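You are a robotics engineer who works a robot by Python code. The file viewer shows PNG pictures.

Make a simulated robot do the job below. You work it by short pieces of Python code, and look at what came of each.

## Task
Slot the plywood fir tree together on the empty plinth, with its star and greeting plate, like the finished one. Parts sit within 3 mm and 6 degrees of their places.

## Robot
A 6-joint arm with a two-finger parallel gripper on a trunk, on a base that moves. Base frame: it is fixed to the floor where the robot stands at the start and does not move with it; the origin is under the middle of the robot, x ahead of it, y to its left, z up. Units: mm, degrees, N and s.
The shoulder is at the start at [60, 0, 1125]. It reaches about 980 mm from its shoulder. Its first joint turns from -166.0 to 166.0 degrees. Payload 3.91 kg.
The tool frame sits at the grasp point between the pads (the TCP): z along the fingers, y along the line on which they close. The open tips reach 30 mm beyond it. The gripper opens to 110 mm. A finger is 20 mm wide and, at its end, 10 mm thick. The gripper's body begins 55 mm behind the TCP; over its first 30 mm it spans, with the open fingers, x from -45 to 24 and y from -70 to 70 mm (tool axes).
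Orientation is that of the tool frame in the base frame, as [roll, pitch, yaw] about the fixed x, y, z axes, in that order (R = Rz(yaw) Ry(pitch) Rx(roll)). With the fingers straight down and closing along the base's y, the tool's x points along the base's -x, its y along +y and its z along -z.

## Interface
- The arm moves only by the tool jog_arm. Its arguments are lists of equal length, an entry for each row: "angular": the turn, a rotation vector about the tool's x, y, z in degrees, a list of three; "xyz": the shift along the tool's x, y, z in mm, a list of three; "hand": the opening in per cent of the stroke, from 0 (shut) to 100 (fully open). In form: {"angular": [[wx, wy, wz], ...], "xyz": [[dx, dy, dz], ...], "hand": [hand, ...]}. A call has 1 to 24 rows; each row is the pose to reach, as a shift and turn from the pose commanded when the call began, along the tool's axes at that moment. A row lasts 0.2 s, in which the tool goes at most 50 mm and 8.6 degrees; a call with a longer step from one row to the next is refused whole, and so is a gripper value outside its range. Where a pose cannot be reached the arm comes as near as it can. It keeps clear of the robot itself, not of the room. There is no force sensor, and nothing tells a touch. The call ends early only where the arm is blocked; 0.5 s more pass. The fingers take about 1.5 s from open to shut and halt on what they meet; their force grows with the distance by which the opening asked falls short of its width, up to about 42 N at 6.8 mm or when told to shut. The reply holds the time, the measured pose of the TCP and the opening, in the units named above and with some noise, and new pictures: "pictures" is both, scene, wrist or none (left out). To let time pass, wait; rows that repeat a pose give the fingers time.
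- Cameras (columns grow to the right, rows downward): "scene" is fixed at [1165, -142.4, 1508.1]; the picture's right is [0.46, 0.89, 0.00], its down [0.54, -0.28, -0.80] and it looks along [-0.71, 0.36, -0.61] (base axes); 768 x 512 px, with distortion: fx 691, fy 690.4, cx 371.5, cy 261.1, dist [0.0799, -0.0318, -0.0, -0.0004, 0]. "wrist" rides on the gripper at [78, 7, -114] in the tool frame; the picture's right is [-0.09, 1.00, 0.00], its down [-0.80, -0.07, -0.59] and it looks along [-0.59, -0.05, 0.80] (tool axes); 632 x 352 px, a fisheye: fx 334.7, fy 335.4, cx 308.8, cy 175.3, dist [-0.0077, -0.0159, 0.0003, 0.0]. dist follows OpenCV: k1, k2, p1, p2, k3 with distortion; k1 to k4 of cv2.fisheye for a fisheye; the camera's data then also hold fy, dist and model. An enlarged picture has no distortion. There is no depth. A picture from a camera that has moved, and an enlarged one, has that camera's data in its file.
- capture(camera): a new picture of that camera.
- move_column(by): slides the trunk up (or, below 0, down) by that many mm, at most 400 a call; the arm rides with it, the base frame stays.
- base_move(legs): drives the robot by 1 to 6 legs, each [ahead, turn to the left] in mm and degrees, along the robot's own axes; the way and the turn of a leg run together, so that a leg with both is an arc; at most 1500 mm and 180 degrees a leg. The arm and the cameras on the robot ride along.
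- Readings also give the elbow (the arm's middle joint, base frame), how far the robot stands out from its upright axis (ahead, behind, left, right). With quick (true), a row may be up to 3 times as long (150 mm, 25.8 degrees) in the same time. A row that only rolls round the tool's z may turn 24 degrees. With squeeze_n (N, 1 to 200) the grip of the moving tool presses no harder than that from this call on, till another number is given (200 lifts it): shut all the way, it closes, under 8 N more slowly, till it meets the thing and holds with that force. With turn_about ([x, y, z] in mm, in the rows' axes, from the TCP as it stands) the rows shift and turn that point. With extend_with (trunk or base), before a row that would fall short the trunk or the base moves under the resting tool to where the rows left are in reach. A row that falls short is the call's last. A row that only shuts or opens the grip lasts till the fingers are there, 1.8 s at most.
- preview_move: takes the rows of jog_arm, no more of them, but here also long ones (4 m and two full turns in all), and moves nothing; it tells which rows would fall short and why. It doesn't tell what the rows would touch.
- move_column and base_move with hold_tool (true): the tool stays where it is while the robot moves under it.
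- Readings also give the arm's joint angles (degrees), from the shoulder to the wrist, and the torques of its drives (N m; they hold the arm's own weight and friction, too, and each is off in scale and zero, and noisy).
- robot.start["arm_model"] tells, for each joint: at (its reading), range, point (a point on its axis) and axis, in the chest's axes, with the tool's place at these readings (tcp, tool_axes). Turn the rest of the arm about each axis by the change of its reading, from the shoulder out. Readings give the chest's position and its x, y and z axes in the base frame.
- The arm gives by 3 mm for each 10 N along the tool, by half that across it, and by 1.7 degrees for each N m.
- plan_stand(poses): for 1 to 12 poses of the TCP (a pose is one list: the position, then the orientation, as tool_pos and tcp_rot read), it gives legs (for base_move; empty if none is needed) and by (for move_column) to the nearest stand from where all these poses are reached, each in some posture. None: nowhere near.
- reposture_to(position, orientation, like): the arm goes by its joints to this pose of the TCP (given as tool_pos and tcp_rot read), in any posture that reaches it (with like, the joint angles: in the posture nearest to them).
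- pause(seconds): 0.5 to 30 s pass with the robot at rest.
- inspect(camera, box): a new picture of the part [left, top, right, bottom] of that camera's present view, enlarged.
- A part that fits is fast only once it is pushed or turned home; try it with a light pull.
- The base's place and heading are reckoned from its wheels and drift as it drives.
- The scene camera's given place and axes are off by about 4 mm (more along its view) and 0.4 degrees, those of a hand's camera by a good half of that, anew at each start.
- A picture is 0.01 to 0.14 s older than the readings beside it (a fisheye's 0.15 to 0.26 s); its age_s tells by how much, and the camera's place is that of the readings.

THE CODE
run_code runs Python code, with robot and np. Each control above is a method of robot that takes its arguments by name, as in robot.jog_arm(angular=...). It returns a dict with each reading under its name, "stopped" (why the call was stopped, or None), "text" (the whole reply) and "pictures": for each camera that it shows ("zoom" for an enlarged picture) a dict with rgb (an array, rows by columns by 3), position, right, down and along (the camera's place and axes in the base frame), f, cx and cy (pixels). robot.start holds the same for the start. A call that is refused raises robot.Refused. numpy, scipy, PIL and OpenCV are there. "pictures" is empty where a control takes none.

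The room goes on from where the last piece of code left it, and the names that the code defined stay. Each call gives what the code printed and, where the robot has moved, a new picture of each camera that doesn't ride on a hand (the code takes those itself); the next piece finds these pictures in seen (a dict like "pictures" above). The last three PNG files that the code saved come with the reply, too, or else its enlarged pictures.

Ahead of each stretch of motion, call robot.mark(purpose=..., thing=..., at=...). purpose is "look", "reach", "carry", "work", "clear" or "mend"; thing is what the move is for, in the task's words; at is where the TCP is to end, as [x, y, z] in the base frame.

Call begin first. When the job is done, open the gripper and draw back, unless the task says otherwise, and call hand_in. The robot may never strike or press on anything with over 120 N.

Request:
begin()

```text
The code runs in /workdir/runs/start0.
time: 0.0
tool_pos: [435.9, -3.7, 1166.8]
tcp_rot: [180.0, -0.1, -179.9]
grip_width: 110.1
joint angles: [0.7, -0.2, 0.0, 120.5, 0.0, 59.8, -0.6]
joint torques: [-0.54, -13.58, 1.01, -5.67, 0.0, -0.05, -0.05]
elbow: [95.6, -0.7, 1525.2]
trunk travel left (down, up): [-550.0, 60.0]
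robot x, y, heading: [3.3, 0.3, -0.2]
stands out: [480.0, 260.0, 263.0, 263.0]
chest position: [0.3, -0.1, 1124.5]
chest axes: [[1.0, 0.0, -0.0001], [0.0, 1.0, 0.0], [0.0001, 0.0, 1.0]]
at 0 s; pictures: scene
```

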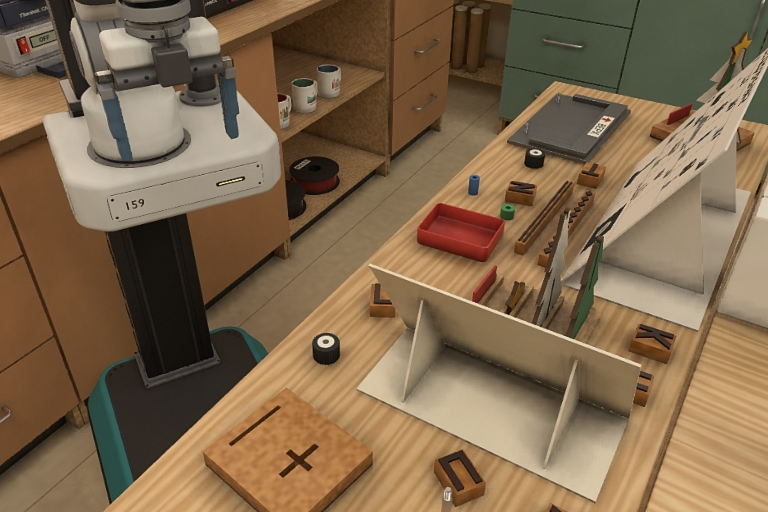

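```python
print(robot.start.keys())
for k,v in robot.start.items():
    if k not in ('pictures',): print(k, v)
from PIL import Image
r=robot.capture(camera='wrist')
print({k:v for k,v in r['pictures']['wrist'].items() if k!='rgb'})
Image.fromarray(r['pictures']['wrist']['rgb']).save('w0.png')
z=robot.inspect(camera='scene',box=[440,190,660,360])
print({k:v for k,v in z['pictures']['zoom'].items() if k!='rgb'}, z['pictures']['zoom']['rgb'].shape)
Image.fromarray(z['pictures']['zoom']['rgb']).save('z1.png')
z2=robot.inspect(camera='scene',box=[608,10,768,170])
Image.fromarray(z2['pictures']['zoom']['rgb']).save('z2.png')
```

```text
dict_keys(['stopped', 'text', 'time', 'tool_pos', 'tcp_rot', 'grip_width', 'joint angles', 'joint torques', 'elbow', 'trunk travel left (down, up)', 'robot x, y, heading', 'stands out', 'chest position', 'chest axes', 'pictures', 'arm_model'])
stopped None
text time: 0.0
tool_pos: [435.9, -3.7, 1166.8]
tcp_rot: [180.0, -0.1, -179.9]
grip_width: 110.1
joint angles: [0.7, -0.2, 0.0, 120.5, 0.0, 59.8, -0.6]
joint torques: [-0.54, -13.58, 1.01, -5.67, 0.0, -0.05, -0.05]
elbow: [95.6, -0.7, 1525.2]
trunk travel left (down, up): [-550.0, 60.0]
robot x, y, heading: [3.3, 0.3, -0.2]
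stands out: [480.0, 260.0, 263.0, 263.0]
chest position: [0.3, -0.1, 1124.5]
chest axes: [[1.0, 0.0, -0.0001], [0.0, 1.0, 0.0], [0.0001, 0.0, 1.0]]
time 0.0
tool_pos [435.9, -3.7, 1166.8]
tcp_rot [180.0, -0.1, -179.9]
grip_width 110.1
joint angles [0.7, -0.2, 0.0, 120.5, 0.0, 59.8, -0.6]
joint torques [-0.54, -13.58, 1.01, -5.67, 0.0, -0.05, -0.05]
elbow [95.6, -0.7, 1525.2]
trunk travel left (down, up) [-550.0, 60.0]
robot x, y, heading [3.3, 0.3, -0.2]
stands out [480.0, 260.0, 263.0, 263.0]
chest position [0.3, -0.1, 1124.5]
chest axes [[1.0, 0.0, -0.0001], [0.0, 1.0, 0.0], [0.0001, 0.0, 1.0]]
arm_model {'at': [0.65, -0.22, 0.0, 120.46, 0.0, 59.76, -0.65], 'range': [[-164.0, 164.0], [-84.0, 118.0], [0.0, 0.0], [2.0, 147.0], [-164.0, 164.0], [-115.0, 115.0], [-172.0, 172.0]], 'point': [[59.9, 0.0, -159.8], [59.9, 0.0, 0.2], [59.5, 0.0, 120.2], [96.2, -0.4, 400.3], [217.5, -1.8, 373.3], [434.8, -4.3, 246.6], [434.8, -4.3, 176.6]], 'axis': [[0.0001, 0.0, -1.0], [0.0114, 0.9999, 0.0], [0.0, 0.0, 0.0], [0.0114, 0.9999, 0.0], [0.8639, -0.0098, -0.5036], [0.0113, 0.9999, 0.0], [0.0, 0.0, -1.0]], 'slides': [False, False, False, False, False, False, False], 'tcp': [434.8, -4.3, 41.6], 'tool_axes': [[-1.0, 0.0, 0.0], [0.0, 1.0, 0.0], [0.0, 0.0, -1.0]]}
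{'position': array([ 357.4,    3.8, 1280.3]), 'right': array([8.840e-02, 9.961e-01, 4.000e-04]), 'down': array([ 0.8007, -0.0713,  0.5949]), 'along': array([ 0.5926, -0.0523, -0.8038]), 'f': 334.7, 'cx': 308.8, 'cy': 175.3, 'fy': 335.4, 'dist': array([-0.0077, -0.0159,  0.0003,  0.    ]), 'model': 'fisheye', 'age_s': 0.194}
{'position': array([1165. , -142.4, 1508.1]), 'right': array([0.4571, 0.8894, 0.    ]), 'down': array([ 0.5387, -0.2769, -0.7957]), 'along': array([-0.7077,  0.3637, -0.6057]), 'f': 2083.9, 'cx': -148.9, 'cy': 214.1, 'age_s': 0.045} (512, 768, 3)
at 0 s; pictures: w0.png, z1.png, z2.png
```

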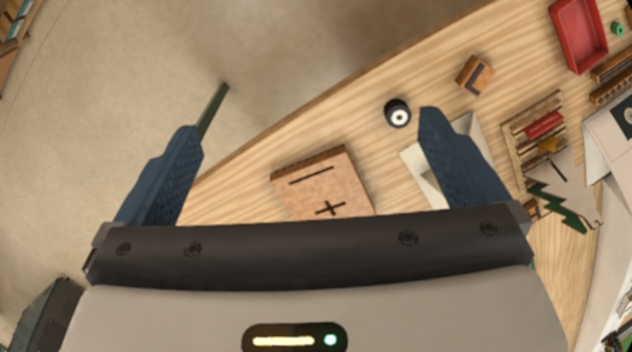

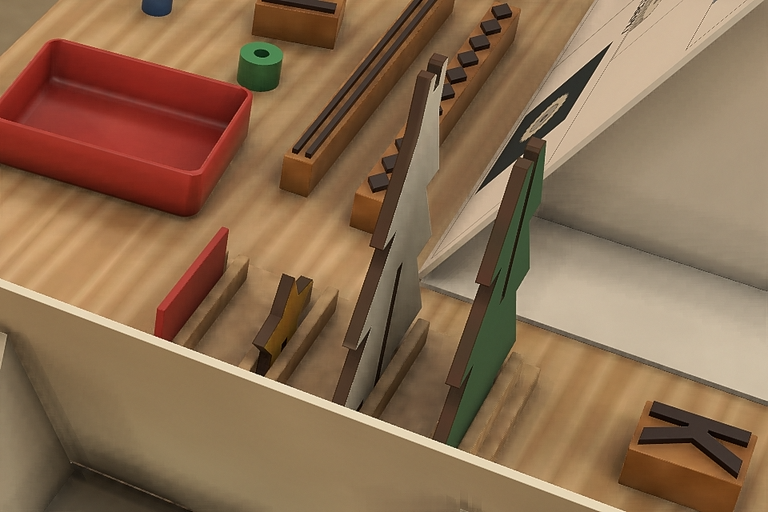

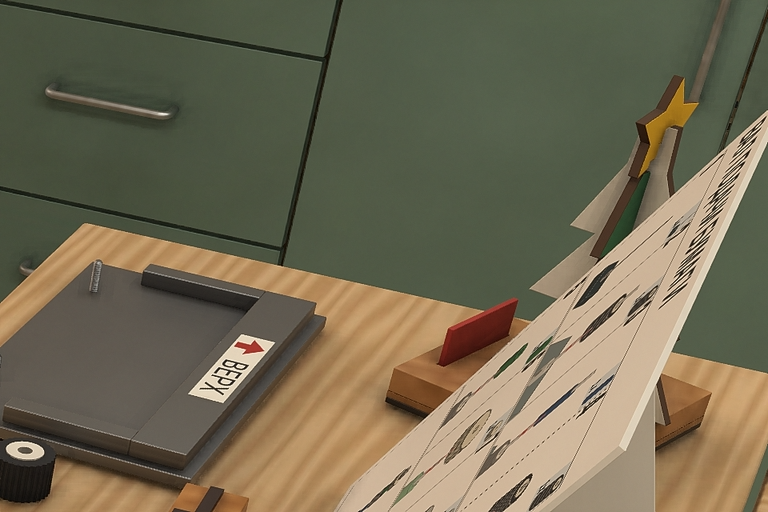

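```python
import cv2, pickle
def zoom(cam,box,name):
    z=robot.inspect(camera=cam,box=list(box))['pictures']['zoom']
    Image.fromarray(z['rgb']).save(name)
    P[name]=z
    return z
P={}
P['w0']=r['pictures']['wrist']
P['s0']=robot.start['pictures']['scene']
P['z1.png']=z['pictures']['zoom']; P['z2.png']=z2['pictures']['zoom']
zoom('scene',[195,380,393,512],'s_pl.png')
zoom('wrist',[482,80,632,250],'w_rack.png')
zoom('wrist',[255,130,390,220],'w_pl.png')
for k in P: print(k,{a:b for a,b in P[k].items() if a!='rgb'},P[k]['rgb'].shape)
```

```text
w0 {'position': array([ 357.4,    3.8, 1280.3]), 'right': array([8.840e-02, 9.961e-01, 4.000e-04]), 'down': array([ 0.8007, -0.0713,  0.5949]), 'along': array([ 0.5926, -0.0523, -0.8038]), 'f': 334.7, 'cx': 308.8, 'cy': 175.3, 'fy': 335.4, 'dist': array([-0.0077, -0.0159,  0.0003,  0.    ]), 'model': 'fisheye', 'age_s': 0.194} (352, 632, 3)
s0 {'position': array([1165. , -142.4, 1508.1]), 'right': array([0.4571, 0.8894, 0.    ]), 'down': array([ 0.5387, -0.2769, -0.7957]), 'along': array([-0.7077,  0.3637, -0.6057]), 'f': 691.0, 'cx': 371.5, 'cy': 261.1, 'fy': 690.4, 'dist': array([ 0.0799, -0.0318, -0.    , -0.0004,  0.    ]), 'model': 'radial', 'age_s': 0.045} (512, 768, 3)
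z1.png {'position': array([1165. , -142.4, 1508.1]), 'right': array([0.4571, 0.8894, 0.    ]), 'down': array([ 0.5387, -0.2769, -0.7957]), 'along': array([-0.7077,  0.3637, -0.6057]), 'f': 2083.9, 'cx': -148.9, 'cy': 214.1, 'age_s': 0.045} (512, 768, 3)
z2.png {'position': array([1165. , -142.4, 1508.1]), 'right': array([0.4571, 0.8894, 0.    ]), 'down': array([ 0.5387, -0.2769, -0.7957]), 'along': array([-0.7077,  0.3637, -0.6057]), 'f': 2240.3, 'cx': -504.2, 'cy': 801.0, 'age_s': 0.045} (512, 768, 3)
s_pl.png {'position': array([1165. , -142.4, 1508.1]), 'right': array([0.4571, 0.8894, 0.    ]), 'down': array([ 0.5387, -0.2769, -0.7957]), 'along': array([-0.7077,  0.3637, -0.6057]), 'f': 2698.5, 'cx': 684.0, 'cy': -460.3, 'age_s': 0.045} (512, 768, 3)
w_rack.png {'position': array([ 357.4,    3.8, 1280.3]), 'right': array([8.840e-02, 9.961e-01, 4.000e-04]), 'down': array([ 0.8007, -0.0713,  0.5949]), 'along': array([ 0.5926, -0.0523, -0.8038]), 'f': 608.7, 'cx': -348.0, 'cy': 349.5, 'age_s': 0.194} (632, 632, 3)
w_pl.png {'position': array([ 357.4,    3.8, 1280.3]), 'right': array([8.840e-02, 9.961e-01, 4.000e-04]), 'down': array([ 0.8007, -0.0713,  0.5949]), 'along': array([ 0.5926, -0.0523, -0.8038]), 'f': 1532.6, 'cx': 249.7, 'cy': 317.5, 'age_s': 0.194} (632, 632, 3)
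at 0 s; pictures: s_pl.png, w_rack.png, w_pl.png
```

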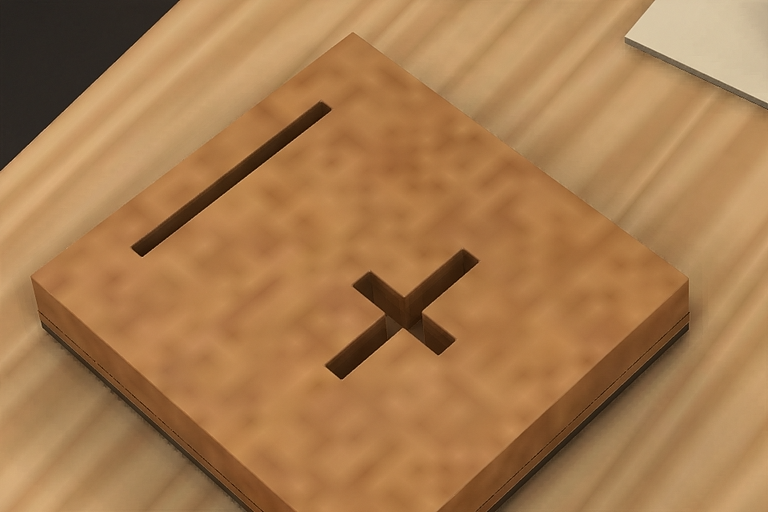

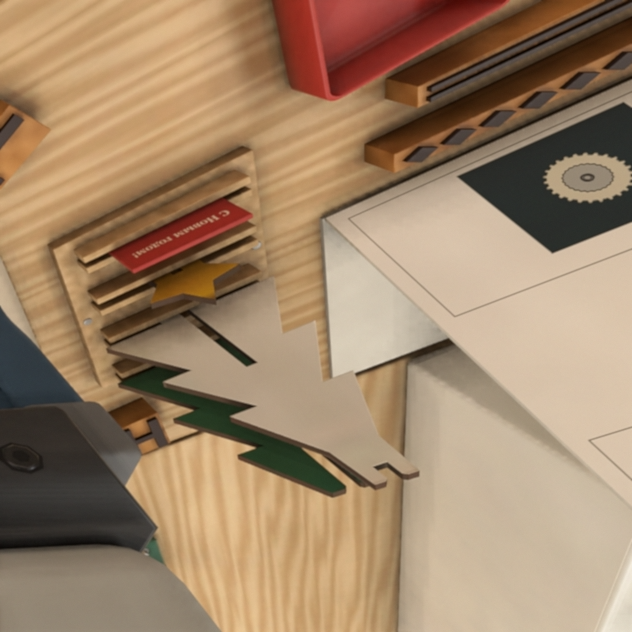

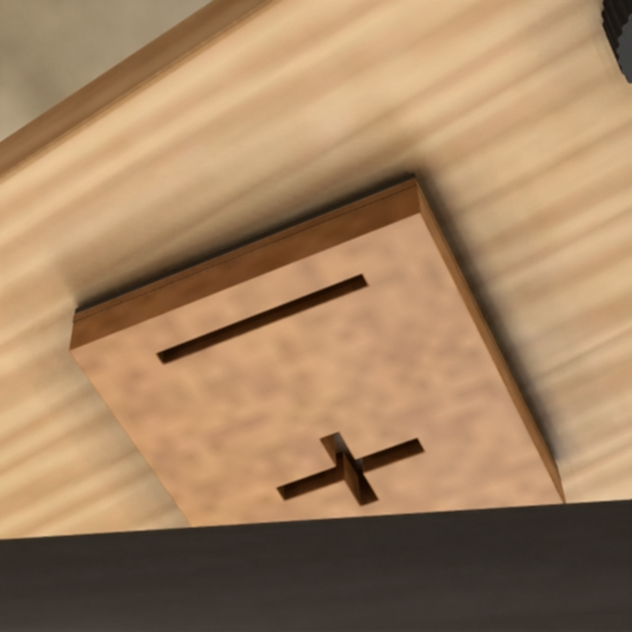

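```python
def Rc(c): return np.array([c['right'],c['down'],c['along']],float)
def ray(c,uv):
    u,v=uv
    fy=c.get('fy',c['f'])
    if 'dist' in c and c.get('dist') is not None:
        K=np.array([[c['f'],0,c['cx']],[0,fy,c['cy']],[0,0,1.]])
        p=np.array([[[u,v]]],float)
        if c['model']=='fisheye':
            q=cv2.fisheye.undistortPoints(p,K,np.array(c['dist'][:4],float))[0,0]
        else:
            q=cv2.undistortPoints(p,K,np.array(c['dist'],float))[0,0]
    else:
        q=[(u-c['cx'])/c['f'],(v-c['cy'])/fy]
    d=np.linalg.solve(Rc(c),np.array([q[0],q[1],1.]))
    return np.array(c['position'],float), d/np.linalg.norm(d)
def proj(c,X):
    X=np.atleast_2d(np.array(X,float))
    Y=(X-c['position'])@Rc(c).T
    fy=c.get('fy',c['f'])
    K=np.array([[c['f'],0,c['cx']],[0,fy,c['cy']],[0,0,1.]])
    if 'dist' in c and c.get('dist') is not None:
        if c['model']=='fisheye':
            return cv2.fisheye.projectPoints(Y[None],np.zeros(3),np.zeros(3),K,np.array(c['dist'][:4],float))[0][0]
        return cv2.projectPoints(Y,np.zeros(3),np.zeros(3),K,np.array(c['dist'],float))[0][:,0]
    return np.c_[Y[:,0]/Y[:,2]*c['f']+c['cx'],Y[:,1]/Y[:,2]*fy+c['cy']]
def tri(obs):
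    A=np.zeros((3,3));b=np.zeros(3);rs=[]
    for c,uv in obs:
        if isinstance(c,str): c=P[c]
        o,d=ray(c,uv);M=np.eye(3)-np.outer(d,d);A+=M;b+=M@o;rs.append((o,M))
    X=np.linalg.solve(A,b)
    return X,[round(float(np.linalg.norm(M@(X-o))),2) for o,M in rs]
def onz(c,uv,z):
    if isinstance(c,str): c=P[c]
    o,d=ray(c,uv);return o+d*(z-o[2])/d[2]
def onplane(c,uv,p,n):
    if isinstance(c,str): c=P[c]
    o,d=ray(c,uv);n=np.array(n,float);return o+d*((np.array(p)-o)@n)/(d@n)
np.set_printoptions(precision=2,suppress=True)
a,b='s_pl.png','w_pl.png'
for n,p,q in [('cornerL',(31,278),(70,348)),('cornerR',(353,32),(420,212)),('slot1',(131,247),(156,354)),('slot2',(141,257),(162,364)),('slot3',(322,100),(363,274)),('slot4',(332,109),(368,286)),
  ('c1',(324,366),(277,488)),('c2',(341,380),(284,501)),('c3',(463,249),(418,438)),('c4',(480,261),(425,451)),
  ('d1',(352,286),(320,438)),('d2',(371,271),(338,432)),('d3',(438,356),(361,506)),('d4',(456,340),(379,500)),('botR',(688,329),(0,0))][:-1]:
    print(n,*tri([(a,p),(b,q)]))
print('botL',*tri([(a,(42,328)),(b,(76,310))]))
a,b='z1.png','w_rack.png'
for n,p,q in [('plateTopFar',(226,228),(252,218)),('plateTopNear',(158,308),(134,273)),('whiteTipFar',(440,56),(417,474)),('whiteTipNear',(427,72),(383,485)),('greenTipNear',(524,161),(343,492)),('starTip',(294,277),(216,299)),('tray',(190,216),(330,98))]:
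    print(n,*tri([(a,p),(b,q)]))
```

```text
cornerL [656.7  -84.45 883.45] [2.85, 2.85]
cornerR [612.75  30.25 885.05] [3.21, 3.21]
slot1 [660.36 -56.39 885.07] [2.74, 2.74]
slot2 [664.81 -54.95 884.87] [2.72, 2.72]
slot3 [634.14  11.88 885.25] [3.22, 3.22]
slot4 [638.83  13.25 885.33] [3.22, 3.22]
c1 [722.58 -21.87 885.31] [2.99, 2.99]
c2 [728.91 -19.66 885.42] [2.75, 2.75]
c3 [703.66  27.55 885.28] [3.17, 3.17]
c4 [709.72  29.96 885.36] [3.0, 3.0]
d1 [701.14  -5.39 885.  ] [2.88, 2.88]
d2 [698.88   1.04 885.15] [2.7, 2.7]
d3 [733.63   6.97 885.34] [2.99, 2.99]
d4 [731.16  13.38 885.47] [3.0, 3.0]
botL [657.29 -84.62 861.59] [2.9, 2.9]
plateTopFar [556.11 371.08 912.75] [3.8, 3.8]
plateTopNear [590.88 310.03 913.08] [4.15, 4.15]
whiteTipFar [ 644.39  393.54 1052.59] [3.07, 3.07]
whiteTipNear [ 651.91  380.51 1052.96] [2.85, 2.85]
greenTipNear [ 690.46  403.16 1026.84] [3.14, 3.14]
starTip [610.92 366.98 923.1 ] [2.77, 2.77]
tray [494.46 404.08 875.89] [12.97, 12.97]
at 0 s; pictures: none, as the robot has not moved
```

```python
zoom('scene',[672,22,768,107],'s_fin1.png')
zoom('scene',[640,85,768,170],'s_fin2.png')
zoom('scene',[40,0,295,170],'s_grip.png')
for i in range(5):
    r=robot.capture(camera='wrist'); print({k:v for k,v in r.items() if k not in('pictures','text')}, r['pictures']['wrist']['position'], r['pictures']['wrist']['along'])
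```

```text
{'stopped': None, 'taken': ''} [ 357.4    3.8 1280.3] [ 0.59 -0.05 -0.8 ]
{'stopped': None, 'taken': ''} [ 357.4    3.8 1280.3] [ 0.59 -0.05 -0.8 ]
{'stopped': None, 'taken': ''} [ 357.4    3.8 1280.3] [ 0.59 -0.05 -0.8 ]
{'stopped': None, 'taken': ''} [ 357.4    3.8 1280.3] [ 0.59 -0.05 -0.8 ]
{'stopped': None, 'taken': ''} [ 357.4    3.8 1280.3] [ 0.59 -0.05 -0.8 ]
at 0 s; pictures: s_fin1.png, s_fin2.png, s_grip.png
```

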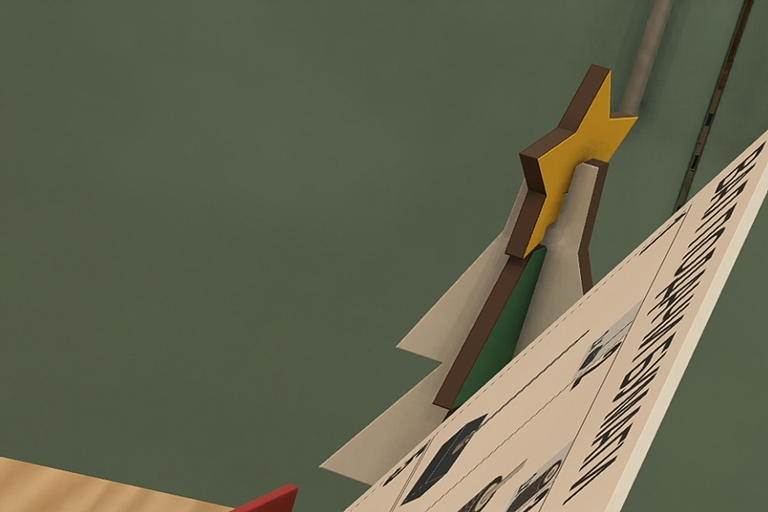

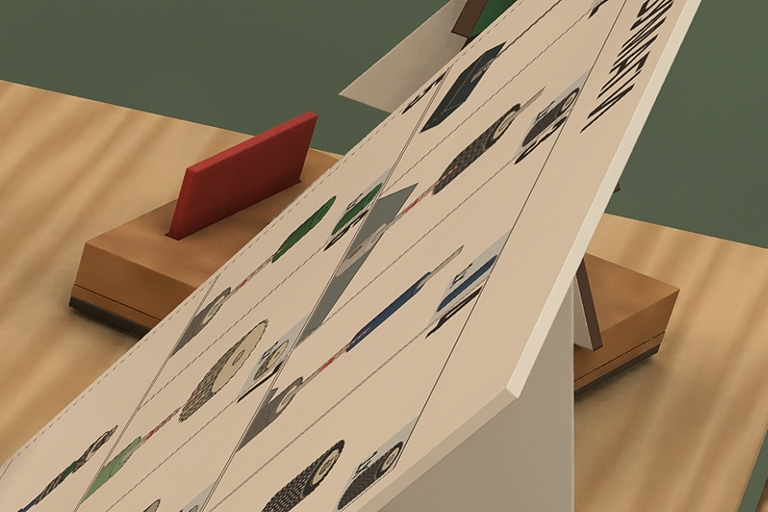

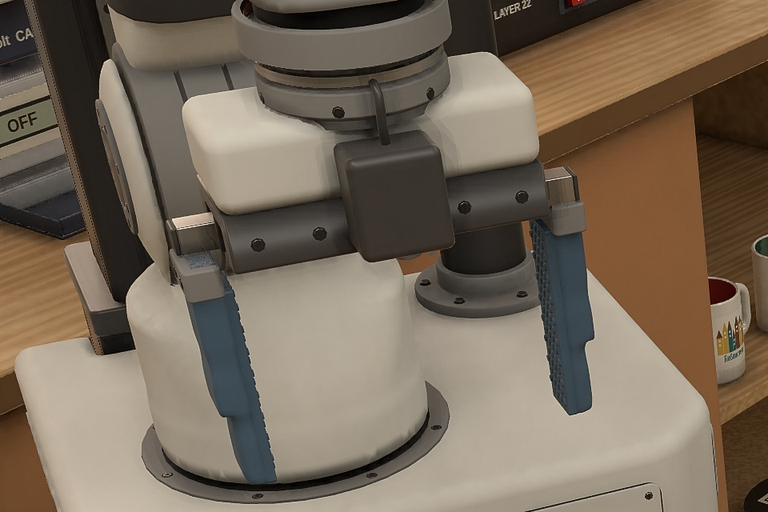

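```python
zoom('wrist',[495,85,585,175],'w_r1.png')
zoom('wrist',[520,150,610,240],'w_r2.png')
zoom('scene',[505,200,620,345],'s_r1.png')
```

```text
at 0 s; pictures: w_r1.png, w_r2.png, s_r1.png
```

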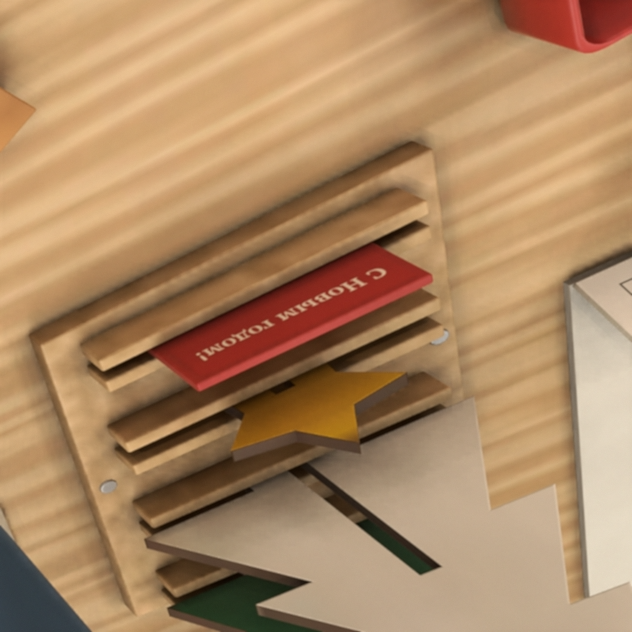

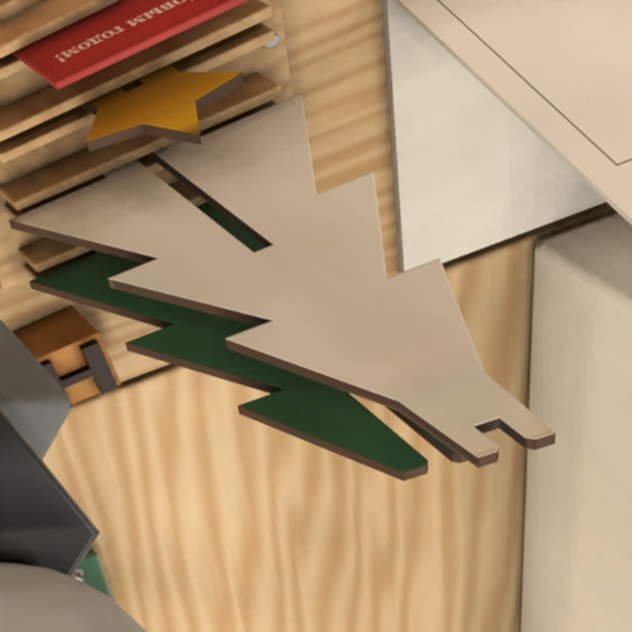

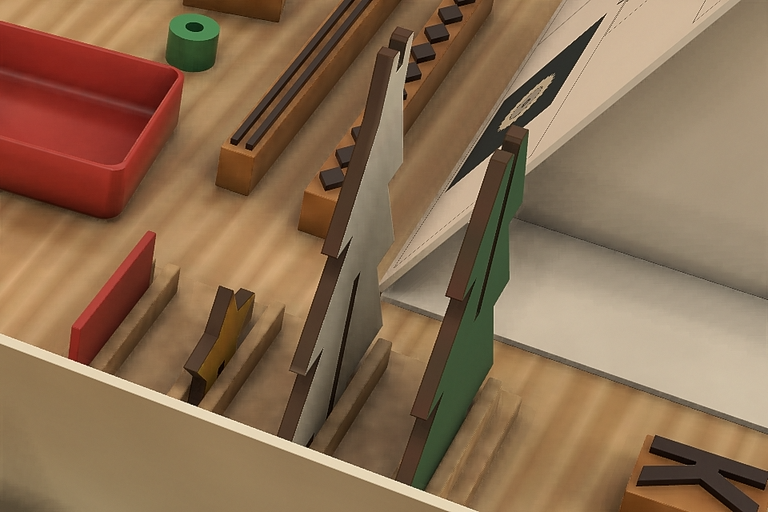

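```python
from scipy.optimize import least_squares
from scipy.spatial.transform import Rotation as Rot
def corr(c,p):
    # p: camera-frame shift (3), camera-frame rotvec deg (3)
    if isinstance(c,str): c=P[c]
    R=Rc(c); U,_,Vt=np.linalg.svd(R); R=U@Vt
    d=dict(c); d['position']=np.array(c['position'])+R.T@p[:3]
    R2=Rot.from_rotvec(np.radians(p[3:6])).as_matrix().T@R
    d['right'],d['down'],d['along']=R2
    return d
def isscene(n): return n.startswith('s') or n.startswith('z')
C=[]
for n,p,q in [('cornerL',(31,278),(70,348)),('cornerR',(353,32),(420,212)),('slot1',(131,247),(156,354)),('slot2',(141,257),(162,364)),('slot3',(322,100),(363,274)),('slot4',(332,109),(368,286)),
  ('c1',(324,366),(277,488)),('c2',(341,380),(284,501)),('c3',(463,249),(418,438)),('c4',(480,261),(425,451)),
  ('d1',(352,286),(320,438)),('d2',(371,271),(338,432)),('d3',(438,356),(361,506)),('d4',(456,340),(379,500))]:
    C.append((n,[('s_pl.png',p),('w_pl.png',q)],'top'))
for n,p,q in [('Wnf',(380,46),(474,457)),('Wnb',(391,48),(477,466)),('Wff',(400,27),(554,434)),('Wfb',(413,30),(555,442)),
  ('W1f',(322,252),(226,341)),('W1b',(337,256),(227,349)),('W2f',(290,369),(110,279)),('W2b',(305,373),(111,287)),
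  ('Gnf',(497,149),(404,470)),('Gnb',(509,153),(406,479)),('G1f',(446,295),(239,405)),('G1b',(462,299),(240,413)),('G2f',(411,414),(126,344)),('G2b',(427,418),(127,351))]:
    C.append((n,[('s_r1.png',p),('w_r2.png',q)],None))
for n,p,q in [('Pff',(148,231),(432,276)),('Pnf',(71,325),(197,386)),('Stopf',(219,286),(358,443)),('Snf',(183,366),(231,452))]:
    C.append((n,[('s_r1.png',p),('w_r1.png',q)],None))
def bundle(C):
    X0=np.array([tri(o)[0] for n,o,t in C])
    def f(x):
        ps,pw,zt=x[:6],x[6:12],x[12];X=x[13:].reshape(-1,3)
        cams={}
        res=list(ps/np.array([2.5,2.5,4,.25,.25,.25]))+list(pw/np.array([1.5,1.5,2.2,.17,.17,.17]))
        for (n,o,t),Xi in zip(C,X):
            for cn,uv in o:
                if cn not in cams: cams[cn]=corr(cn,ps if isscene(cn) else pw)
                res+=list((proj(cams[cn],Xi)[0]-uv)/1.2)
            if t=='top': res.append((Xi[2]-zt)/0.1)
        return np.array(res)
    s=least_squares(f,np.r_[np.zeros(12),885,X0.ravel()],loss='soft_l1')
    return s
s=bundle(C); ps,pw=s.x[:6],s.x[6:12]; print(ps,pw,s.x[12],np.sqrt(np.mean(s.fun**2)))
XX={n:X for (n,o,t),X in zip(C,s.x[13:].reshape(-1,3))}
for n in XX: print(n,XX[n])
def cam(n): return corr(n,ps if isscene(n) else pw)
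```

```text
[1.22 0.15 1.08 0.32 0.28 0.24] [-0.41  0.02 -0.33 -0.2  -0.02 -0.07] 889.6499758029532 1.0751582372469546
cornerL [655.87 -81.47 889.62]
cornerR [612.33  32.58 889.65]
slot1 [659.26 -53.6  889.67]
slot2 [663.74 -52.19 889.65]
slot3 [633.55  14.28 889.66]
slot4 [638.23  15.63 889.66]
c1 [721.59 -19.61 889.66]
c2 [727.9  -17.36 889.66]
c3 [703.06  29.58 889.64]
c4 [709.12  32.01 889.65]
d1 [700.34  -3.13 889.64]
d2 [698.1    3.33 889.65]
d3 [732.84   9.02 889.65]
d4 [730.4   15.43 889.65]
Wnf [ 653.8   379.93 1053.77]
Wnb [ 657.02  381.75 1054.85]
Wff [ 643.99  397.3  1053.93]
Wfb [ 647.74  399.79 1054.09]
W1f [665.69 359.22 984.88]
W1b [670.23 361.92 984.88]
W2f [671.67 348.46 939.94]
W2b [676.35 351.06 940.12]
Gnf [ 693.14  402.59 1027.71]
Gnb [ 696.8   404.26 1028.9 ]
G1f [703.51 382.16 983.96]
G1b [708.23 384.8  984.24]
G2f [710.54 370.49 940.08]
G2b [715.18 373.26 940.21]
Pff [554.89 373.99 913.81]
Pnf [590.43 312.59 914.33]
Stopf [610.03 365.36 927.72]
Snf [624.15 340.91 908.08]
at 0 s; pictures: none, as the robot has not moved
```

```python
u=XX['Pff']-XX['Pnf'];u[2]=0;u/=np.linalg.norm(u);n=np.array([u[1],-u[0],0]);print('u',u,np.degrees(np.arctan2(u[1],u[0])),'n',n)
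for k in XX:
    if k[0] in 'WGPS': print(k, round(XX[k]@u,1), round(XX[k]@n,1), round(XX[k][2],1))
def loc(X): return np.array([X@u,X@n,X[2]])
nW=np.mean([XX[k]@n for k in('W1f','W2f')])
print('white')
for p in [(10,221),(156,259),(110,279),(271,321),(226,341),(392,399),(474,457),(496,452),(475,427),(499,417),(533,439),(554,434),(485,373),(440,260),(387,277),(373,173),(316,194),(301,96),(141,160),(157,153),(255,252),(272,244)]:
    print(p,loc(onplane(cam('w_r2.png'),p,n*nW,n)))
nG=np.mean([XX[k]@n for k in('G1b','G2b')])
print('green')
for p in [(509,153),(514,146),(522,135),(528,129),(523,203),(509,222),(509,282),(494,303),(493,370),(478,318),(482,308),(462,299),(427,418)]:
    print(p,loc(onplane(cam('s_r1.png'),p,n*nG,n)))
print('green front');
for p in [(30,283),(404,470),(426,465),(239,405),(126,344)]:
    print(p,loc(onplane(cam('w_r2.png'),p,n*(nG-5.5),n)))
print('star')
nS=XX['Snf']@n
for p in [(231,452),(297,433),(358,443),(355,405),(405,373),(347,377),(330,365),(243,418),(228,408),(270,392),(275,396),(296,386),(291,380)]:
    print(p,loc(onplane(cam('w_r1.png'),p,n*nS,n)))
print('plate')
for p in [(150,352),(376,243),(197,386),(432,276)]:
    print(p,loc(onplane(cam('w_r1.png'),p,n*(XX['Pnf']@n),n)))
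zt=865
print('board base',[onz(cam('s0'),p,zt) for p in [(358,388),(596,499),(630,418)]])
print('easel base',[onz(cam('s0'),p,zt) for p in [(562,283),(698,329),(751,191)]])
print('rack',[loc(onz(cam('w_r1.png'),p,zt+5)) for p in [(32,338),(432,150),(133,612)]])
```

```text
u [-0.5   0.87  0.  ] 120.06403694245101 n [0.87 0.5  0.  ]
Wnf 1.3 756.2 1053.8
Wnb 1.2 759.9 1054.9
Wff 21.2 756.4 1053.9
Wfb 21.5 760.9 1054.1
W1f -22.6 756.1 984.9
W1b -22.5 761.4 984.9
W2f -34.9 755.9 939.9
W2b -35.0 761.2 940.1
Gnf 1.2 801.6 1027.7
Gnb 0.8 805.6 1028.9
G1f -21.7 800.3 984.0
G1b -21.8 805.7 984.2
G2f -35.3 800.5 940.1
G2b -35.2 806.0 940.2
Pff 45.7 667.6 913.8
Pnf -25.3 667.6 914.3
Stopf 10.6 711.0 927.7
Snf -17.6 711.0 908.1
white
(10, 221) [-46.09 755.98 890.86]
(156, 259) [-17.2  755.98 939.4 ]
(110, 279) [-34.74 755.98 940.14]
(271, 321) [ -6.91 755.98 983.91]
(226, 341) [-22.51 755.98 985.23]
(392, 399) [  -1.06  755.98 1027.1 ]
(474, 457) [   1.15  755.98 1053.64]
(496, 452) [   6.41  755.98 1054.2 ]
(475, 427) [   8.35  755.98 1044.68]
(499, 417) [  15.19  755.98 1043.99]
(533, 439) [  16.16  755.98 1053.79]
(554, 434) [  21.06  755.98 1054.25]
(485, 373) [  23.35  755.98 1028.8 ]
(440, 260) [ 44.8  755.98 984.45]
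(387, 277) [ 29.69 755.98 983.48]
(373, 173) [ 57.45 755.98 939.71]
(316, 194) [ 39.2  755.98 938.94]
(301, 96) [ 67.87 755.98 890.74]
(141, 160) [  9.12 755.98 888.36]
(157, 153) [ 15.45 755.98 888.29]
(255, 252) [  8.55 755.98 953.47]
(272, 244) [ 14.7  755.98 952.9 ]
green
(509, 153) [  -1.85  805.84 1033.2 ]
(514, 146) [   3.78  805.84 1032.69]
(522, 135) [  12.98  805.84 1031.74]
(528, 129) [  20.95  805.84 1029.51]
(523, 203) [ 45.24 805.84 982.8 ]
(509, 222) [ 27.66 805.84 985.48]
(509, 282) [ 56.33 805.84 939.12]
(494, 303) [ 36.92 805.84 942.33]
(493, 370) [ 68.86 805.84 886.96]
(478, 318) [ 13.59 805.84 951.39]
(482, 308) [ 16.49 805.84 954.  ]
(462, 299) [-22.46 805.84 984.7 ]
(427, 418) [-34.31 805.84 939.65]
green front
(30, 283) [-46.24 800.34 891.54]
(404, 470) [   0.6   800.34 1028.03]
(426, 465) [   6.64  800.34 1028.68]
(239, 405) [-21.56 800.34 984.2 ]
(126, 344) [-35.22 800.34 940.52]
star
(231, 452) [-17.62 710.96 908.1 ]
(297, 433) [  1.3  710.96 912.52]
(358, 443) [ 10.61 710.96 927.84]
(355, 405) [ 20.35 710.96 911.45]
(405, 373) [ 38.61 710.96 907.22]
(347, 377) [ 26.73 710.96 897.73]
(330, 365) [ 26.93 710.96 888.88]
(243, 418) [ -5.84 710.96 895.16]
(228, 408) [ -6.3  710.96 887.37]
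(270, 392) [  7.13 710.96 888.79]
(275, 396) [  7.03 710.96 891.68]
(296, 386) [ 14.15 710.96 891.45]
(291, 380) [ 14.86 710.96 887.65]
plate
(150, 352) [-25.95 667.6  888.46]
(376, 243) [ 46.68 667.6  888.07]
(197, 386) [-25.23 667.6  914.39]
(432, 276) [ 45.7  667.6  913.95]
board base [array([632.34, 117.84, 865.  ]), array([885.36, 270.36, 865.  ]), array([820.74, 381.06, 865.  ])]
easel base [array([585.81, 478.08, 865.  ]), array([746.91, 573.43, 865.  ]), array([534.29, 935.06, 865.  ])]
rack [array([-54.31, 652.28, 870.  ]), array([ 76.58, 656.71, 870.  ]), array([-52.09, 819.68, 870.  ])]
at 0 s; pictures: none, as the robot has not moved
```

```python
def Rtool(az,tilt=0.):
    a=np.radians(az);x=np.array([np.cos(a),np.sin(a),0]);z=np.array([0,0,-1.]);y=np.cross(z,x)
    return np.c_[x,y,z]@Rot.from_euler('y',tilt,degrees=True).as_matrix()
CMD={'p':np.array([435.3,-4.1,1166.3]),'R':Rtool(180),'h':100.}
LOG=[]
def rows_for(poses,p0=None,R0=None):
    p0=CMD['p'] if p0 is None else p0; R0=CMD['R'] if R0 is None else R0
    return dict(xyz=[[float(v) for v in R0.T@(p-p0)] for p,R,h in poses],
                angular=[[float(v) for v in np.degrees(Rot.from_matrix(R0.T@R).as_rotvec())] for p,R,h in poses],
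                hand=[float(h) for p,R,h in poses])
def send(poses,pictures='none',**kw):
    r=robot.jog_arm(**rows_for(poses),pictures=pictures,**kw) if pictures!='none' else robot.jog_arm(**rows_for(poses),**kw)
    CMD['p'],CMD['R'],CMD['h']=np.array(poses[-1][0],float),poses[-1][1],poses[-1][2]
    Rm=Rot.from_euler('xyz',r['tcp_rot'],degrees=True).as_matrix()
    dr=np.degrees(Rot.from_matrix(Rm@CMD['R'].T).as_rotvec())
    LOG.append((CMD['p'].copy(),CMD['R'].copy(),r))
    print('t',r['time'],'stopped',r['stopped'],'cmd',CMD['p'],'meas-cmd',np.array(r['tool_pos'])-CMD['p'],'drot',dr,'grip',r['grip_width'])
    print('  q',r['joint angles'],'tau',r['joint torques'],'chest',r['chest position'])
    if r['stopped']: print(r['text'])
    return r
def line(p1,R1=None,h1=None,N=6,ease=True):
    p0,R0,h0=CMD['p'],CMD['R'],CMD['h']
    R1=R0 if R1 is None else R1; h1=h0 if h1 is None else h1
    rv=Rot.from_matrix(R0.T@R1).as_rotvec();out=[]
    for i in range(1,N+1):
        t=i/N; s=0.5*t+0.5*(3*t*t-2*t**3) if ease else t
        out.append((p0+(np.array(p1,float)-p0)*s,R0@Rot.from_rotvec(rv*s).as_matrix(),h0+(h1-h0)*s))
    return out
def un(uu,nn,z): return uu*u+nn*n+np.array([0,0,z])
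print('board top',[loc(onplane(cam('s0'),p,u*-81,u)) for p in [(369,265),(640,365)]])
print('poster',[loc(onplane(cam('s0'),p,u*120,u)) for p in [(562,280),(736,135),(735,127)]])
print('table edge',[loc(onz(cam('s0'),p,865)) for p in [(105,511),(555,83)]])
R1=Rtool(120)
for name,ps_ in [('plate',[un(10,669.6,1010),un(10,669.6,926)]),('green',[un(11,803,1080),un(11,803,1003),un(11,803,1125),un(-130,803,1125)]),('white',[un(11,759,1120),un(11,759,1030),un(11,759,1160)])]:
    pr=robot.preview_move(**rows_for([(p,R1,30) for p in ps_]))
    print(name,pr['text'])
```

```text
board top [array([-81.  , 537.36, 942.69]), array([-81.  , 894.09, 948.43])]
poster [array([120.  , 745.67, 870.5 ]), array([ 120.  ,  898.77, 1144.26]), array([ 120.  ,  895.09, 1153.11])]
table edge [array([-493.58,  477.72,  865.  ]), array([823.16, 471.76, 865.  ])]
plate every row is in reach
green would fall short: row 3, 4 (row 3: the arm is stretched; short by 11.0 mm and 0.0 degrees; the last pose is in reach with the trunk moved by 50.0 mm; with extend_with the robot looks for a place from which the rows are in reach)
white every row is in reach
at 0 s; pictures: scene
```

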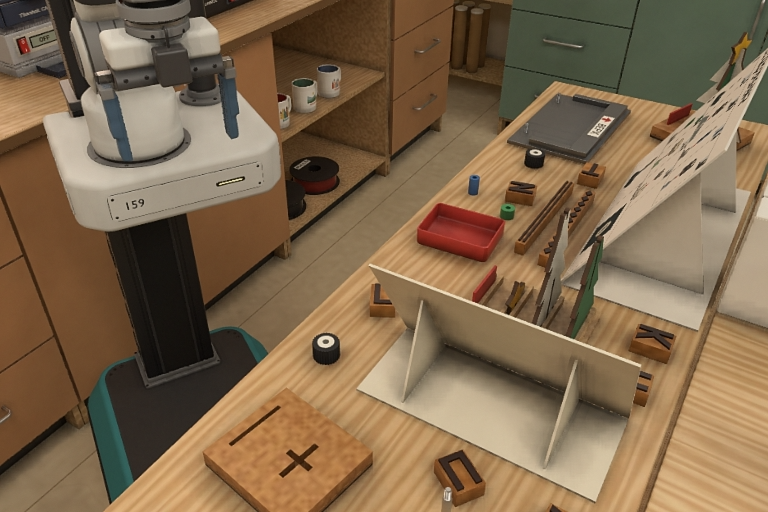

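```python
print([loc(onz(cam('s0'),p,865)) for p in [(358,388),(596,499),(630,418)]])
print(loc(onplane(cam('s0'),(369,265),n*606,n)),loc(onplane(cam('s0'),(640,365),n*901,n)))
zoom('wrist',[390,70,530,220],'w_b.png')
zoom('scene',[345,250,660,505],'s_b.png')
```

```text
[array([-214.8,  606.3,  865. ]), array([-209.55,  901.69,  865.  ]), array([-81.37, 901.22, 865.  ])]
[-188.13  606.   1039.54] [-180.36  901.   1037.34]
at 0 s; pictures: w_b.png, s_b.png
```

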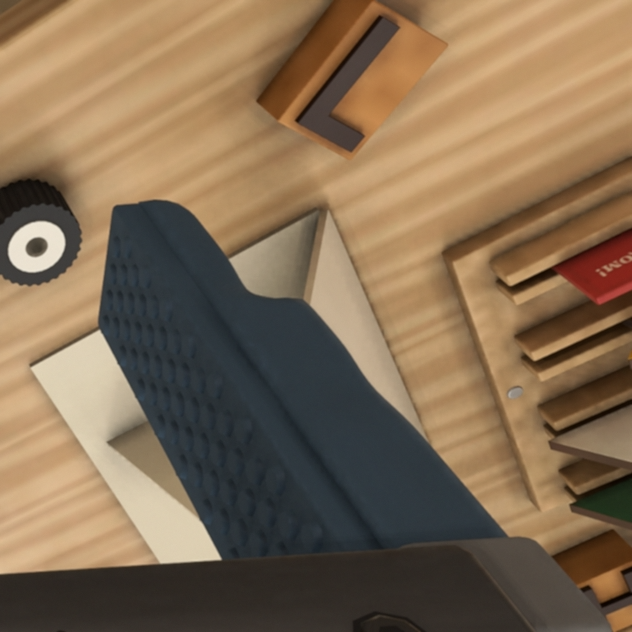

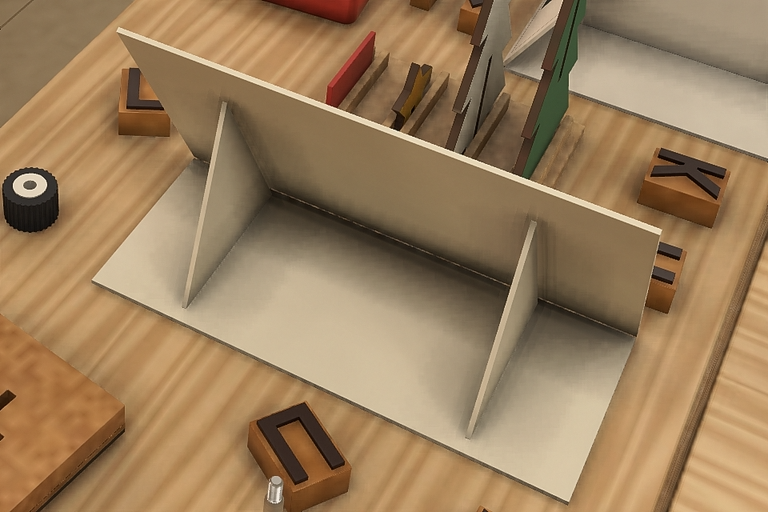

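```python
robot.mark(purpose='reach',thing='greeting plate',at=[float(v) for v in un(10.2,669.6,926)])
r=send(line(un(10.2,669.6,1005),Rtool(120),27,N=12))
def wshot(name):
    c=robot.capture(camera='wrist')['pictures']['wrist'];P[name]=c;Image.fromarray(c['rgb']).save(name);return c
c=wshot('w1.png');print(c['position'],c['age_s'])
print(proj(cam('w1.png'),[XX['Pff'],XX['Pnf'],XX['Stopf']]))
```

```text
t 2.9 stopped None cmd [ 574.41  344.28 1005.  ] meas-cmd [-0.71 -1.58 -1.  ] drot [-0.31 -0.06 -0.1 ] grip 29.5
  q [-33.9, 42.1, 0.0, 83.9, -0.3, 54.1, 94.1] tau [-0.57, -30.78, 0.63, -5.68, 0.2, -0.13, -0.07] chest [0.2, -0.4, 1124.6]
[ 539.4  415.5 1117.9] 0.188
[[304.    31.49]
 [313.81 131.82]
 [379.56  87.34]]
at 3 s; pictures: scene, w1.png
```

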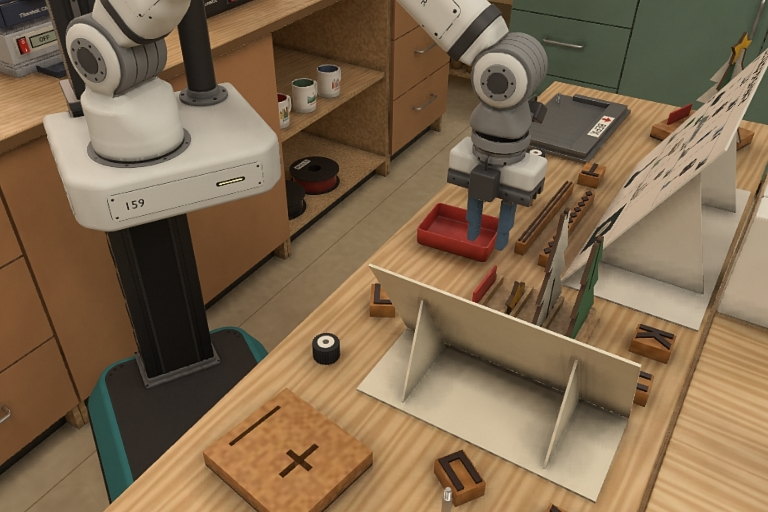

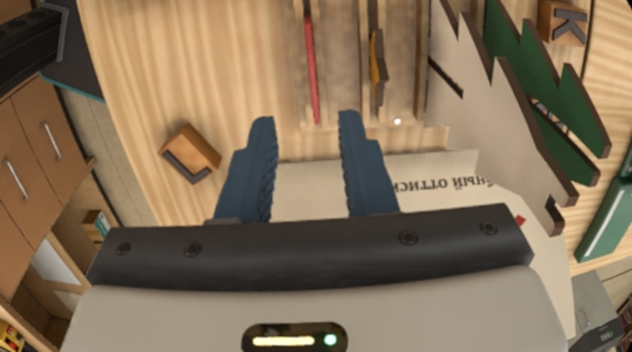

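```python
zoom('wrist',[270,0,410,140],'w1_a.png')
zoom('wrist',[420,0,632,240],'w1_b.png')
zoom('scene',[440,180,590,320],'s1_a.png')
for k in ('w1_a.png','w1_b.png'): print({a:b for a,b in P[k].items() if a!='rgb'})
```

```text
{'position': array([ 539.4,  415.5, 1117.9]), 'right': array([0.91, 0.42, 0.  ]), 'down': array([ 0.34, -0.73,  0.6 ]), 'along': array([ 0.25, -0.54, -0.8 ]), 'f': 1276.7, 'cx': 176.4, 'cy': 767.0, 'age_s': 0.188}
{'position': array([ 539.4,  415.5, 1117.9]), 'right': array([0.91, 0.42, 0.  ]), 'down': array([ 0.34, -0.73,  0.6 ]), 'along': array([ 0.25, -0.54, -0.8 ]), 'f': 257.4, 'cx': 79.9, 'cy': 551.8, 'age_s': 0.188}
at 3 s; pictures: w1_a.png, w1_b.png, s1_a.png
```

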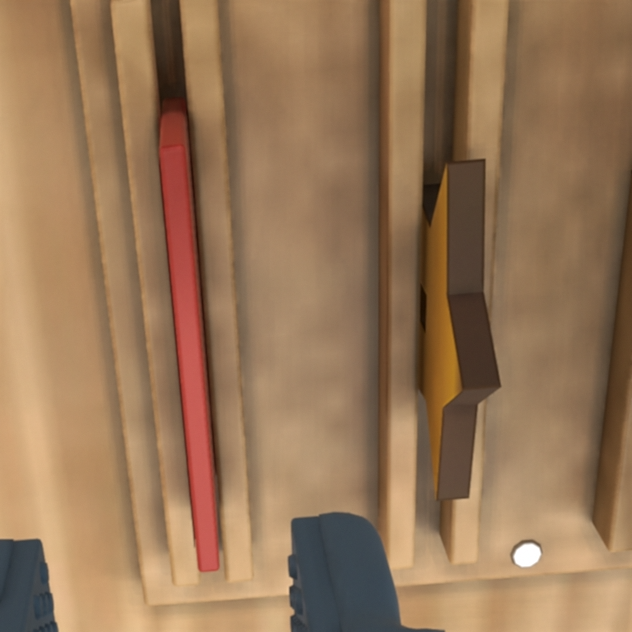

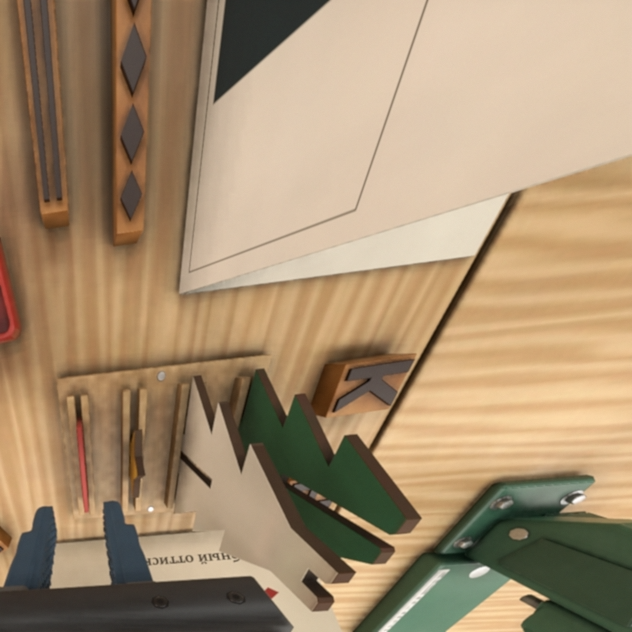

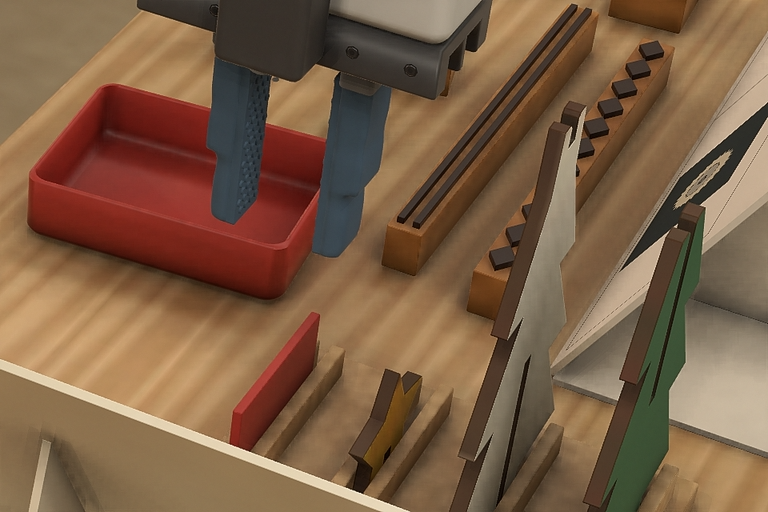

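```python
STOP={}  # picture name -> stop index
for k in P:
    if not isscene(k): STOP[k]=1 if k.startswith('w1') else 0
Cd={n_:[list(o),t] for n_,o,t in C}
def add(n_,*obs,t=None):
    Cd.setdefault(n_,[[],t]); Cd[n_][0]+=list(obs)
for k in ('Wnb','Wfb','Gnb'): Cd.pop(k)
add('Pff',('w1_a.png',(162,147)),('s1_a.png',(311,312)))
add('Pfb',('w1_a.png',(185,146)),('s1_a.png',(320,314)),('s_r1.png',(156,233)))
add('Pnf',('w1_a.png',(199,571)),('s1_a.png',(232,411)))
add('Pnb',('w1_a.png',(218,570)),('s1_a.png',(241,414)),('s_r1.png',(79,327)))
add('Stopf',('w1_a.png',(462,390)),('s1_a.png',(386,369)))
add('Stopb',('w1_a.png',(500,387)),('s1_a.png',(400,373)),('s_r1.png',(233,289)))
add('Snf',('w1_a.png',(438,499)),('s1_a.png',(348,453)))
add('Sff',('w1_a.png',(447,161)),('s1_a.png',(408,371)),('w_r1.png',(405,373)))
add('Sfb',('w1_a.png',(485,159)),('s1_a.png',(422,375)),('s_r1.png',(255,291)))
add('nail1',('w1_a.png',(527,553)),('w_r1.png',(108,487)))
add('rackNF',('w1_a.png',(146,603)),('w_r1.png',(32,338)))
add('rackFF',('w1_b.png',(57,378)),('w_r1.png',(432,150)))
add('easel',('w1_b.png',(179,292)),('w_r1.png',(567,283)),('s1_a.png',(552,368)))
add('W1ff',('w1_b.png',(251,445)),('w_r2.png',(440,260)))
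add('W2ff',('w1_b.png',(217,404)),('w_r2.png',(373,173)))
add('W3ff',('w1_b.png',(193,377)),('w_r2.png',(301,96)))
add('Wff',('w1_b.png',(335,582)))
add('Wnf',('w1_b.png',(313,611)))
def corr2(c,p,st):
    # st: base-frame shift and rotvec of the tool at that stop
    d=corr(c,p); Rr=Rot.from_rotvec(np.radians(st[3:])).as_matrix()
    d['position']=d['position']+st[:3]
    for k in('right','down','along'): d[k]=Rr@d[k]
    return d
def bundle2(Cd,NS):
    names=list(Cd); X0=np.array([tri(Cd[k][0])[0] for k in names])
    def f(x,rep=False):
        ps,pw,zt=x[:6],x[6:12],x[12];st=x[13:13+6*NS].reshape(-1,6);X=x[13+6*NS:].reshape(-1,3)
        cams={}
        res=list(ps/np.array([2.5,2.5,4,.25,.25,.25]))+list(pw/np.array([1.5,1.5,2.2,.17,.17,.17]))+list((st/np.array([.6,.6,.6,.1,.1,.1])).ravel())
        for k,Xi in zip(names,X):
            o,t=Cd[k]
            for cn,uv in o:
                if cn not in cams: cams[cn]=corr(cn,ps) if isscene(cn) else corr2(cn,pw,st[STOP[cn]])
                e=proj(cams[cn],Xi)[0]-uv
                res+=list(e/1.0)
                if rep and np.linalg.norm(e)>1.8: print('big',k,cn,e)
            if t=='top': res.append((Xi[2]-zt)/0.1)
        return np.array(res)
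    s=least_squares(f,np.r_[np.zeros(12),885,np.zeros(6*NS),X0.ravel()],loss='soft_l1')
    f(s.x,True)
    return s,names
s,names=bundle2(Cd,2); ps,pw=s.x[:6],s.x[6:12];ST=s.x[13:25].reshape(-1,6); print(ps,pw,s.x[12],ST,np.sqrt(np.mean(s.fun**2)))
XX={k:X for k,X in zip(names,s.x[25:].reshape(-1,3))}
for k in XX: print(k,XX[k],loc(XX[k]))
def cam(n_): return corr(n_,ps) if isscene(n_) else corr2(n_,pw,ST[STOP[n_]])
```

```text
big cornerL w_pl.png [-0.09  3.11]
big Wnf s_r1.png [-0.36  7.97]
big Wff s_r1.png [-3.83 -2.24]
big Wff w1_b.png [ 1.44 -5.85]
big Gnf s_r1.png [-0.66 10.24]
big Pnf w_r1.png [-0.33 -2.  ]
big rackNF w_r1.png [-0.2   4.01]
big easel s1_a.png [-1.22  9.93]
[ 0.75 -2.05  0.29  0.08  0.42  0.12] [-0.   -0.68  0.17 -0.11  0.05 -0.1 ] 886.2643927680306 [[-0.08 -0.12 -0.23  0.05  0.05  0.05]
 [ 0.12  0.06  0.15 -0.3   0.01 -0.01]] 1.3297970645856427
cornerL [655.95 -80.28 886.22] [-398.09  527.49  886.22]
cornerR [612.25  34.25 886.26] [-277.08  547.04  886.26]
slot1 [659.29 -52.27 886.29] [-375.52  544.41  886.29]
slot2 [663.77 -50.85 886.27] [-376.54  548.99  886.27]
slot3 [633.52  15.89 886.27] [-303.63  556.25  886.27]
slot4 [638.21  17.25 886.28] [-304.8   560.99  886.28]
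c1 [721.69 -18.08 886.27] [-377.19  615.54  886.27]
c2 [728.01 -15.81 886.28] [-378.39  622.15  886.28]
c3 [703.14  31.35 886.26] [-325.12  624.25  886.26]
c4 [709.21  33.79 886.26] [-326.04  630.73  886.26]
d1 [700.41  -1.53 886.25] [-352.21  605.42  886.25]
d2 [698.17   4.97 886.26] [-345.46  606.73  886.26]
d3 [732.96  10.71 886.26] [-357.92  639.72  886.26]
d4 [730.52  17.15 886.27] [-351.12  640.83  886.27]
Wnf [ 653.71  382.95 1051.69] [   3.94  757.61 1051.69]
Wff [ 643.05  398.92 1052.64] [  23.1   756.38 1052.64]
W1f [665.54 362.41 982.32] [-19.76 757.56 982.32]
W1b [670.09 365.12 982.34] [-19.7  762.85 982.34]
W2f [671.58 351.83 937.  ] [-31.94 757.49 937.  ]
W2b [676.28 354.45 937.18] [-32.03 762.87 937.18]
Gnf [ 693.16  405.92 1025.28] [   4.06  803.26 1025.28]
G1f [703.46 385.54 981.43] [-18.74 801.96 981.43]
G1b [708.19 388.18 981.74] [-18.83 807.38 981.74]
G2f [710.56 374.05 937.18] [-32.24 802.36 937.18]
G2b [715.22 376.86 937.31] [-32.14 807.79 937.31]
Pff [554.24 377.83 910.11] [ 49.35 668.96 910.11]
Pnf [589.81 316.21 910.23] [-21.81 668.87 910.23]
Stopf [609.67 368.79 924.57] [ 13.75 712.4  924.57]
Snf [624.   344.73 904.3 ] [-14.25 712.75 904.3 ]
Pfb [557.24 379.43 910.27] [ 49.23 672.35 910.27]
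Pnb [592.78 317.9  910.26] [-21.83 672.29 910.26]
Stopb [614.49 371.73 925.03] [ 13.88 718.05 925.03]
Sff [595.39 393.46 903.94] [ 42.26 712.4  903.94]
Sfb [600.3  396.27 904.74] [ 42.23 718.06 904.74]
nail1 [661.07 331.17 871.34] [-44.56 738.04 871.34]
rackNF [592.9  283.12 866.73] [-51.99 654.97 866.73]
rackFF [527.81 396.21 869.67] [ 78.49 655.3  869.67]
easel [587.2  478.51 863.  ] [119.97 747.92 863.  ]
W1ff [631.12 420.3  982.49] [ 47.59 756.77 982.49]
W2ff [624.05 430.53 938.25] [ 59.98 755.77 938.25]
W3ff [619.23 440.53 888.43] [ 71.06 756.61 888.43]
at 3 s; pictures: none, as the robot has not moved
```

```python
zoom('wrist',[240,90,380,230],'w1_f.png')
def toolpose(r): return np.array(r['tool_pos']),Rot.from_euler('xyz',r['tcp_rot'],degrees=True).as_matrix()
tp,tR=toolpose(r)
c=P['w1.png']; print(tR.T@(c['position']-tp), Rc(c)@tR)
tp0,tR0=toolpose(robot.start);c=P['w0']; print(tR0.T@(c['position']-tp0), Rc(c)@tR0)
np.set_printoptions(precision=4,suppress=True)
print(Rc(P['w1.png'])@tR, Rc(P['w0'])@tR0)
np.set_printoptions(precision=2,suppress=True)
for c in (P['w1_a.png'],corr('w1_a.png',pw)):
  for p in [(292,519),(41,540)]:
    o,d=ray(c,p);o=tR.T@(o-tp);d=tR.T@d;print(o+d*(30-o[2])/d[2])
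```

```text
[  79.61    6.36 -114.33] [[-0.09  1.   -0.  ]
 [-0.8  -0.07 -0.59]
 [-0.59 -0.05  0.81]]
[  78.68    7.64 -113.36] [[-0.09  1.   -0.  ]
 [-0.8  -0.07 -0.6 ]
 [-0.59 -0.05  0.8 ]]
[[-0.0884  0.996  -0.0019]
 [-0.802  -0.0723 -0.5928]
 [-0.5907 -0.0508  0.8054]] [[-0.0901  0.9959 -0.0006]
 [-0.7995 -0.0727 -0.5963]
 [-0.5939 -0.0533  0.8028]]
[10.17 14.72 30.  ]
[ 10.11 -16.41  30.  ]
[10.55 14.81 30.  ]
[ 10.44 -16.23  30.  ]
at 3 s; pictures: w1_f.png
```

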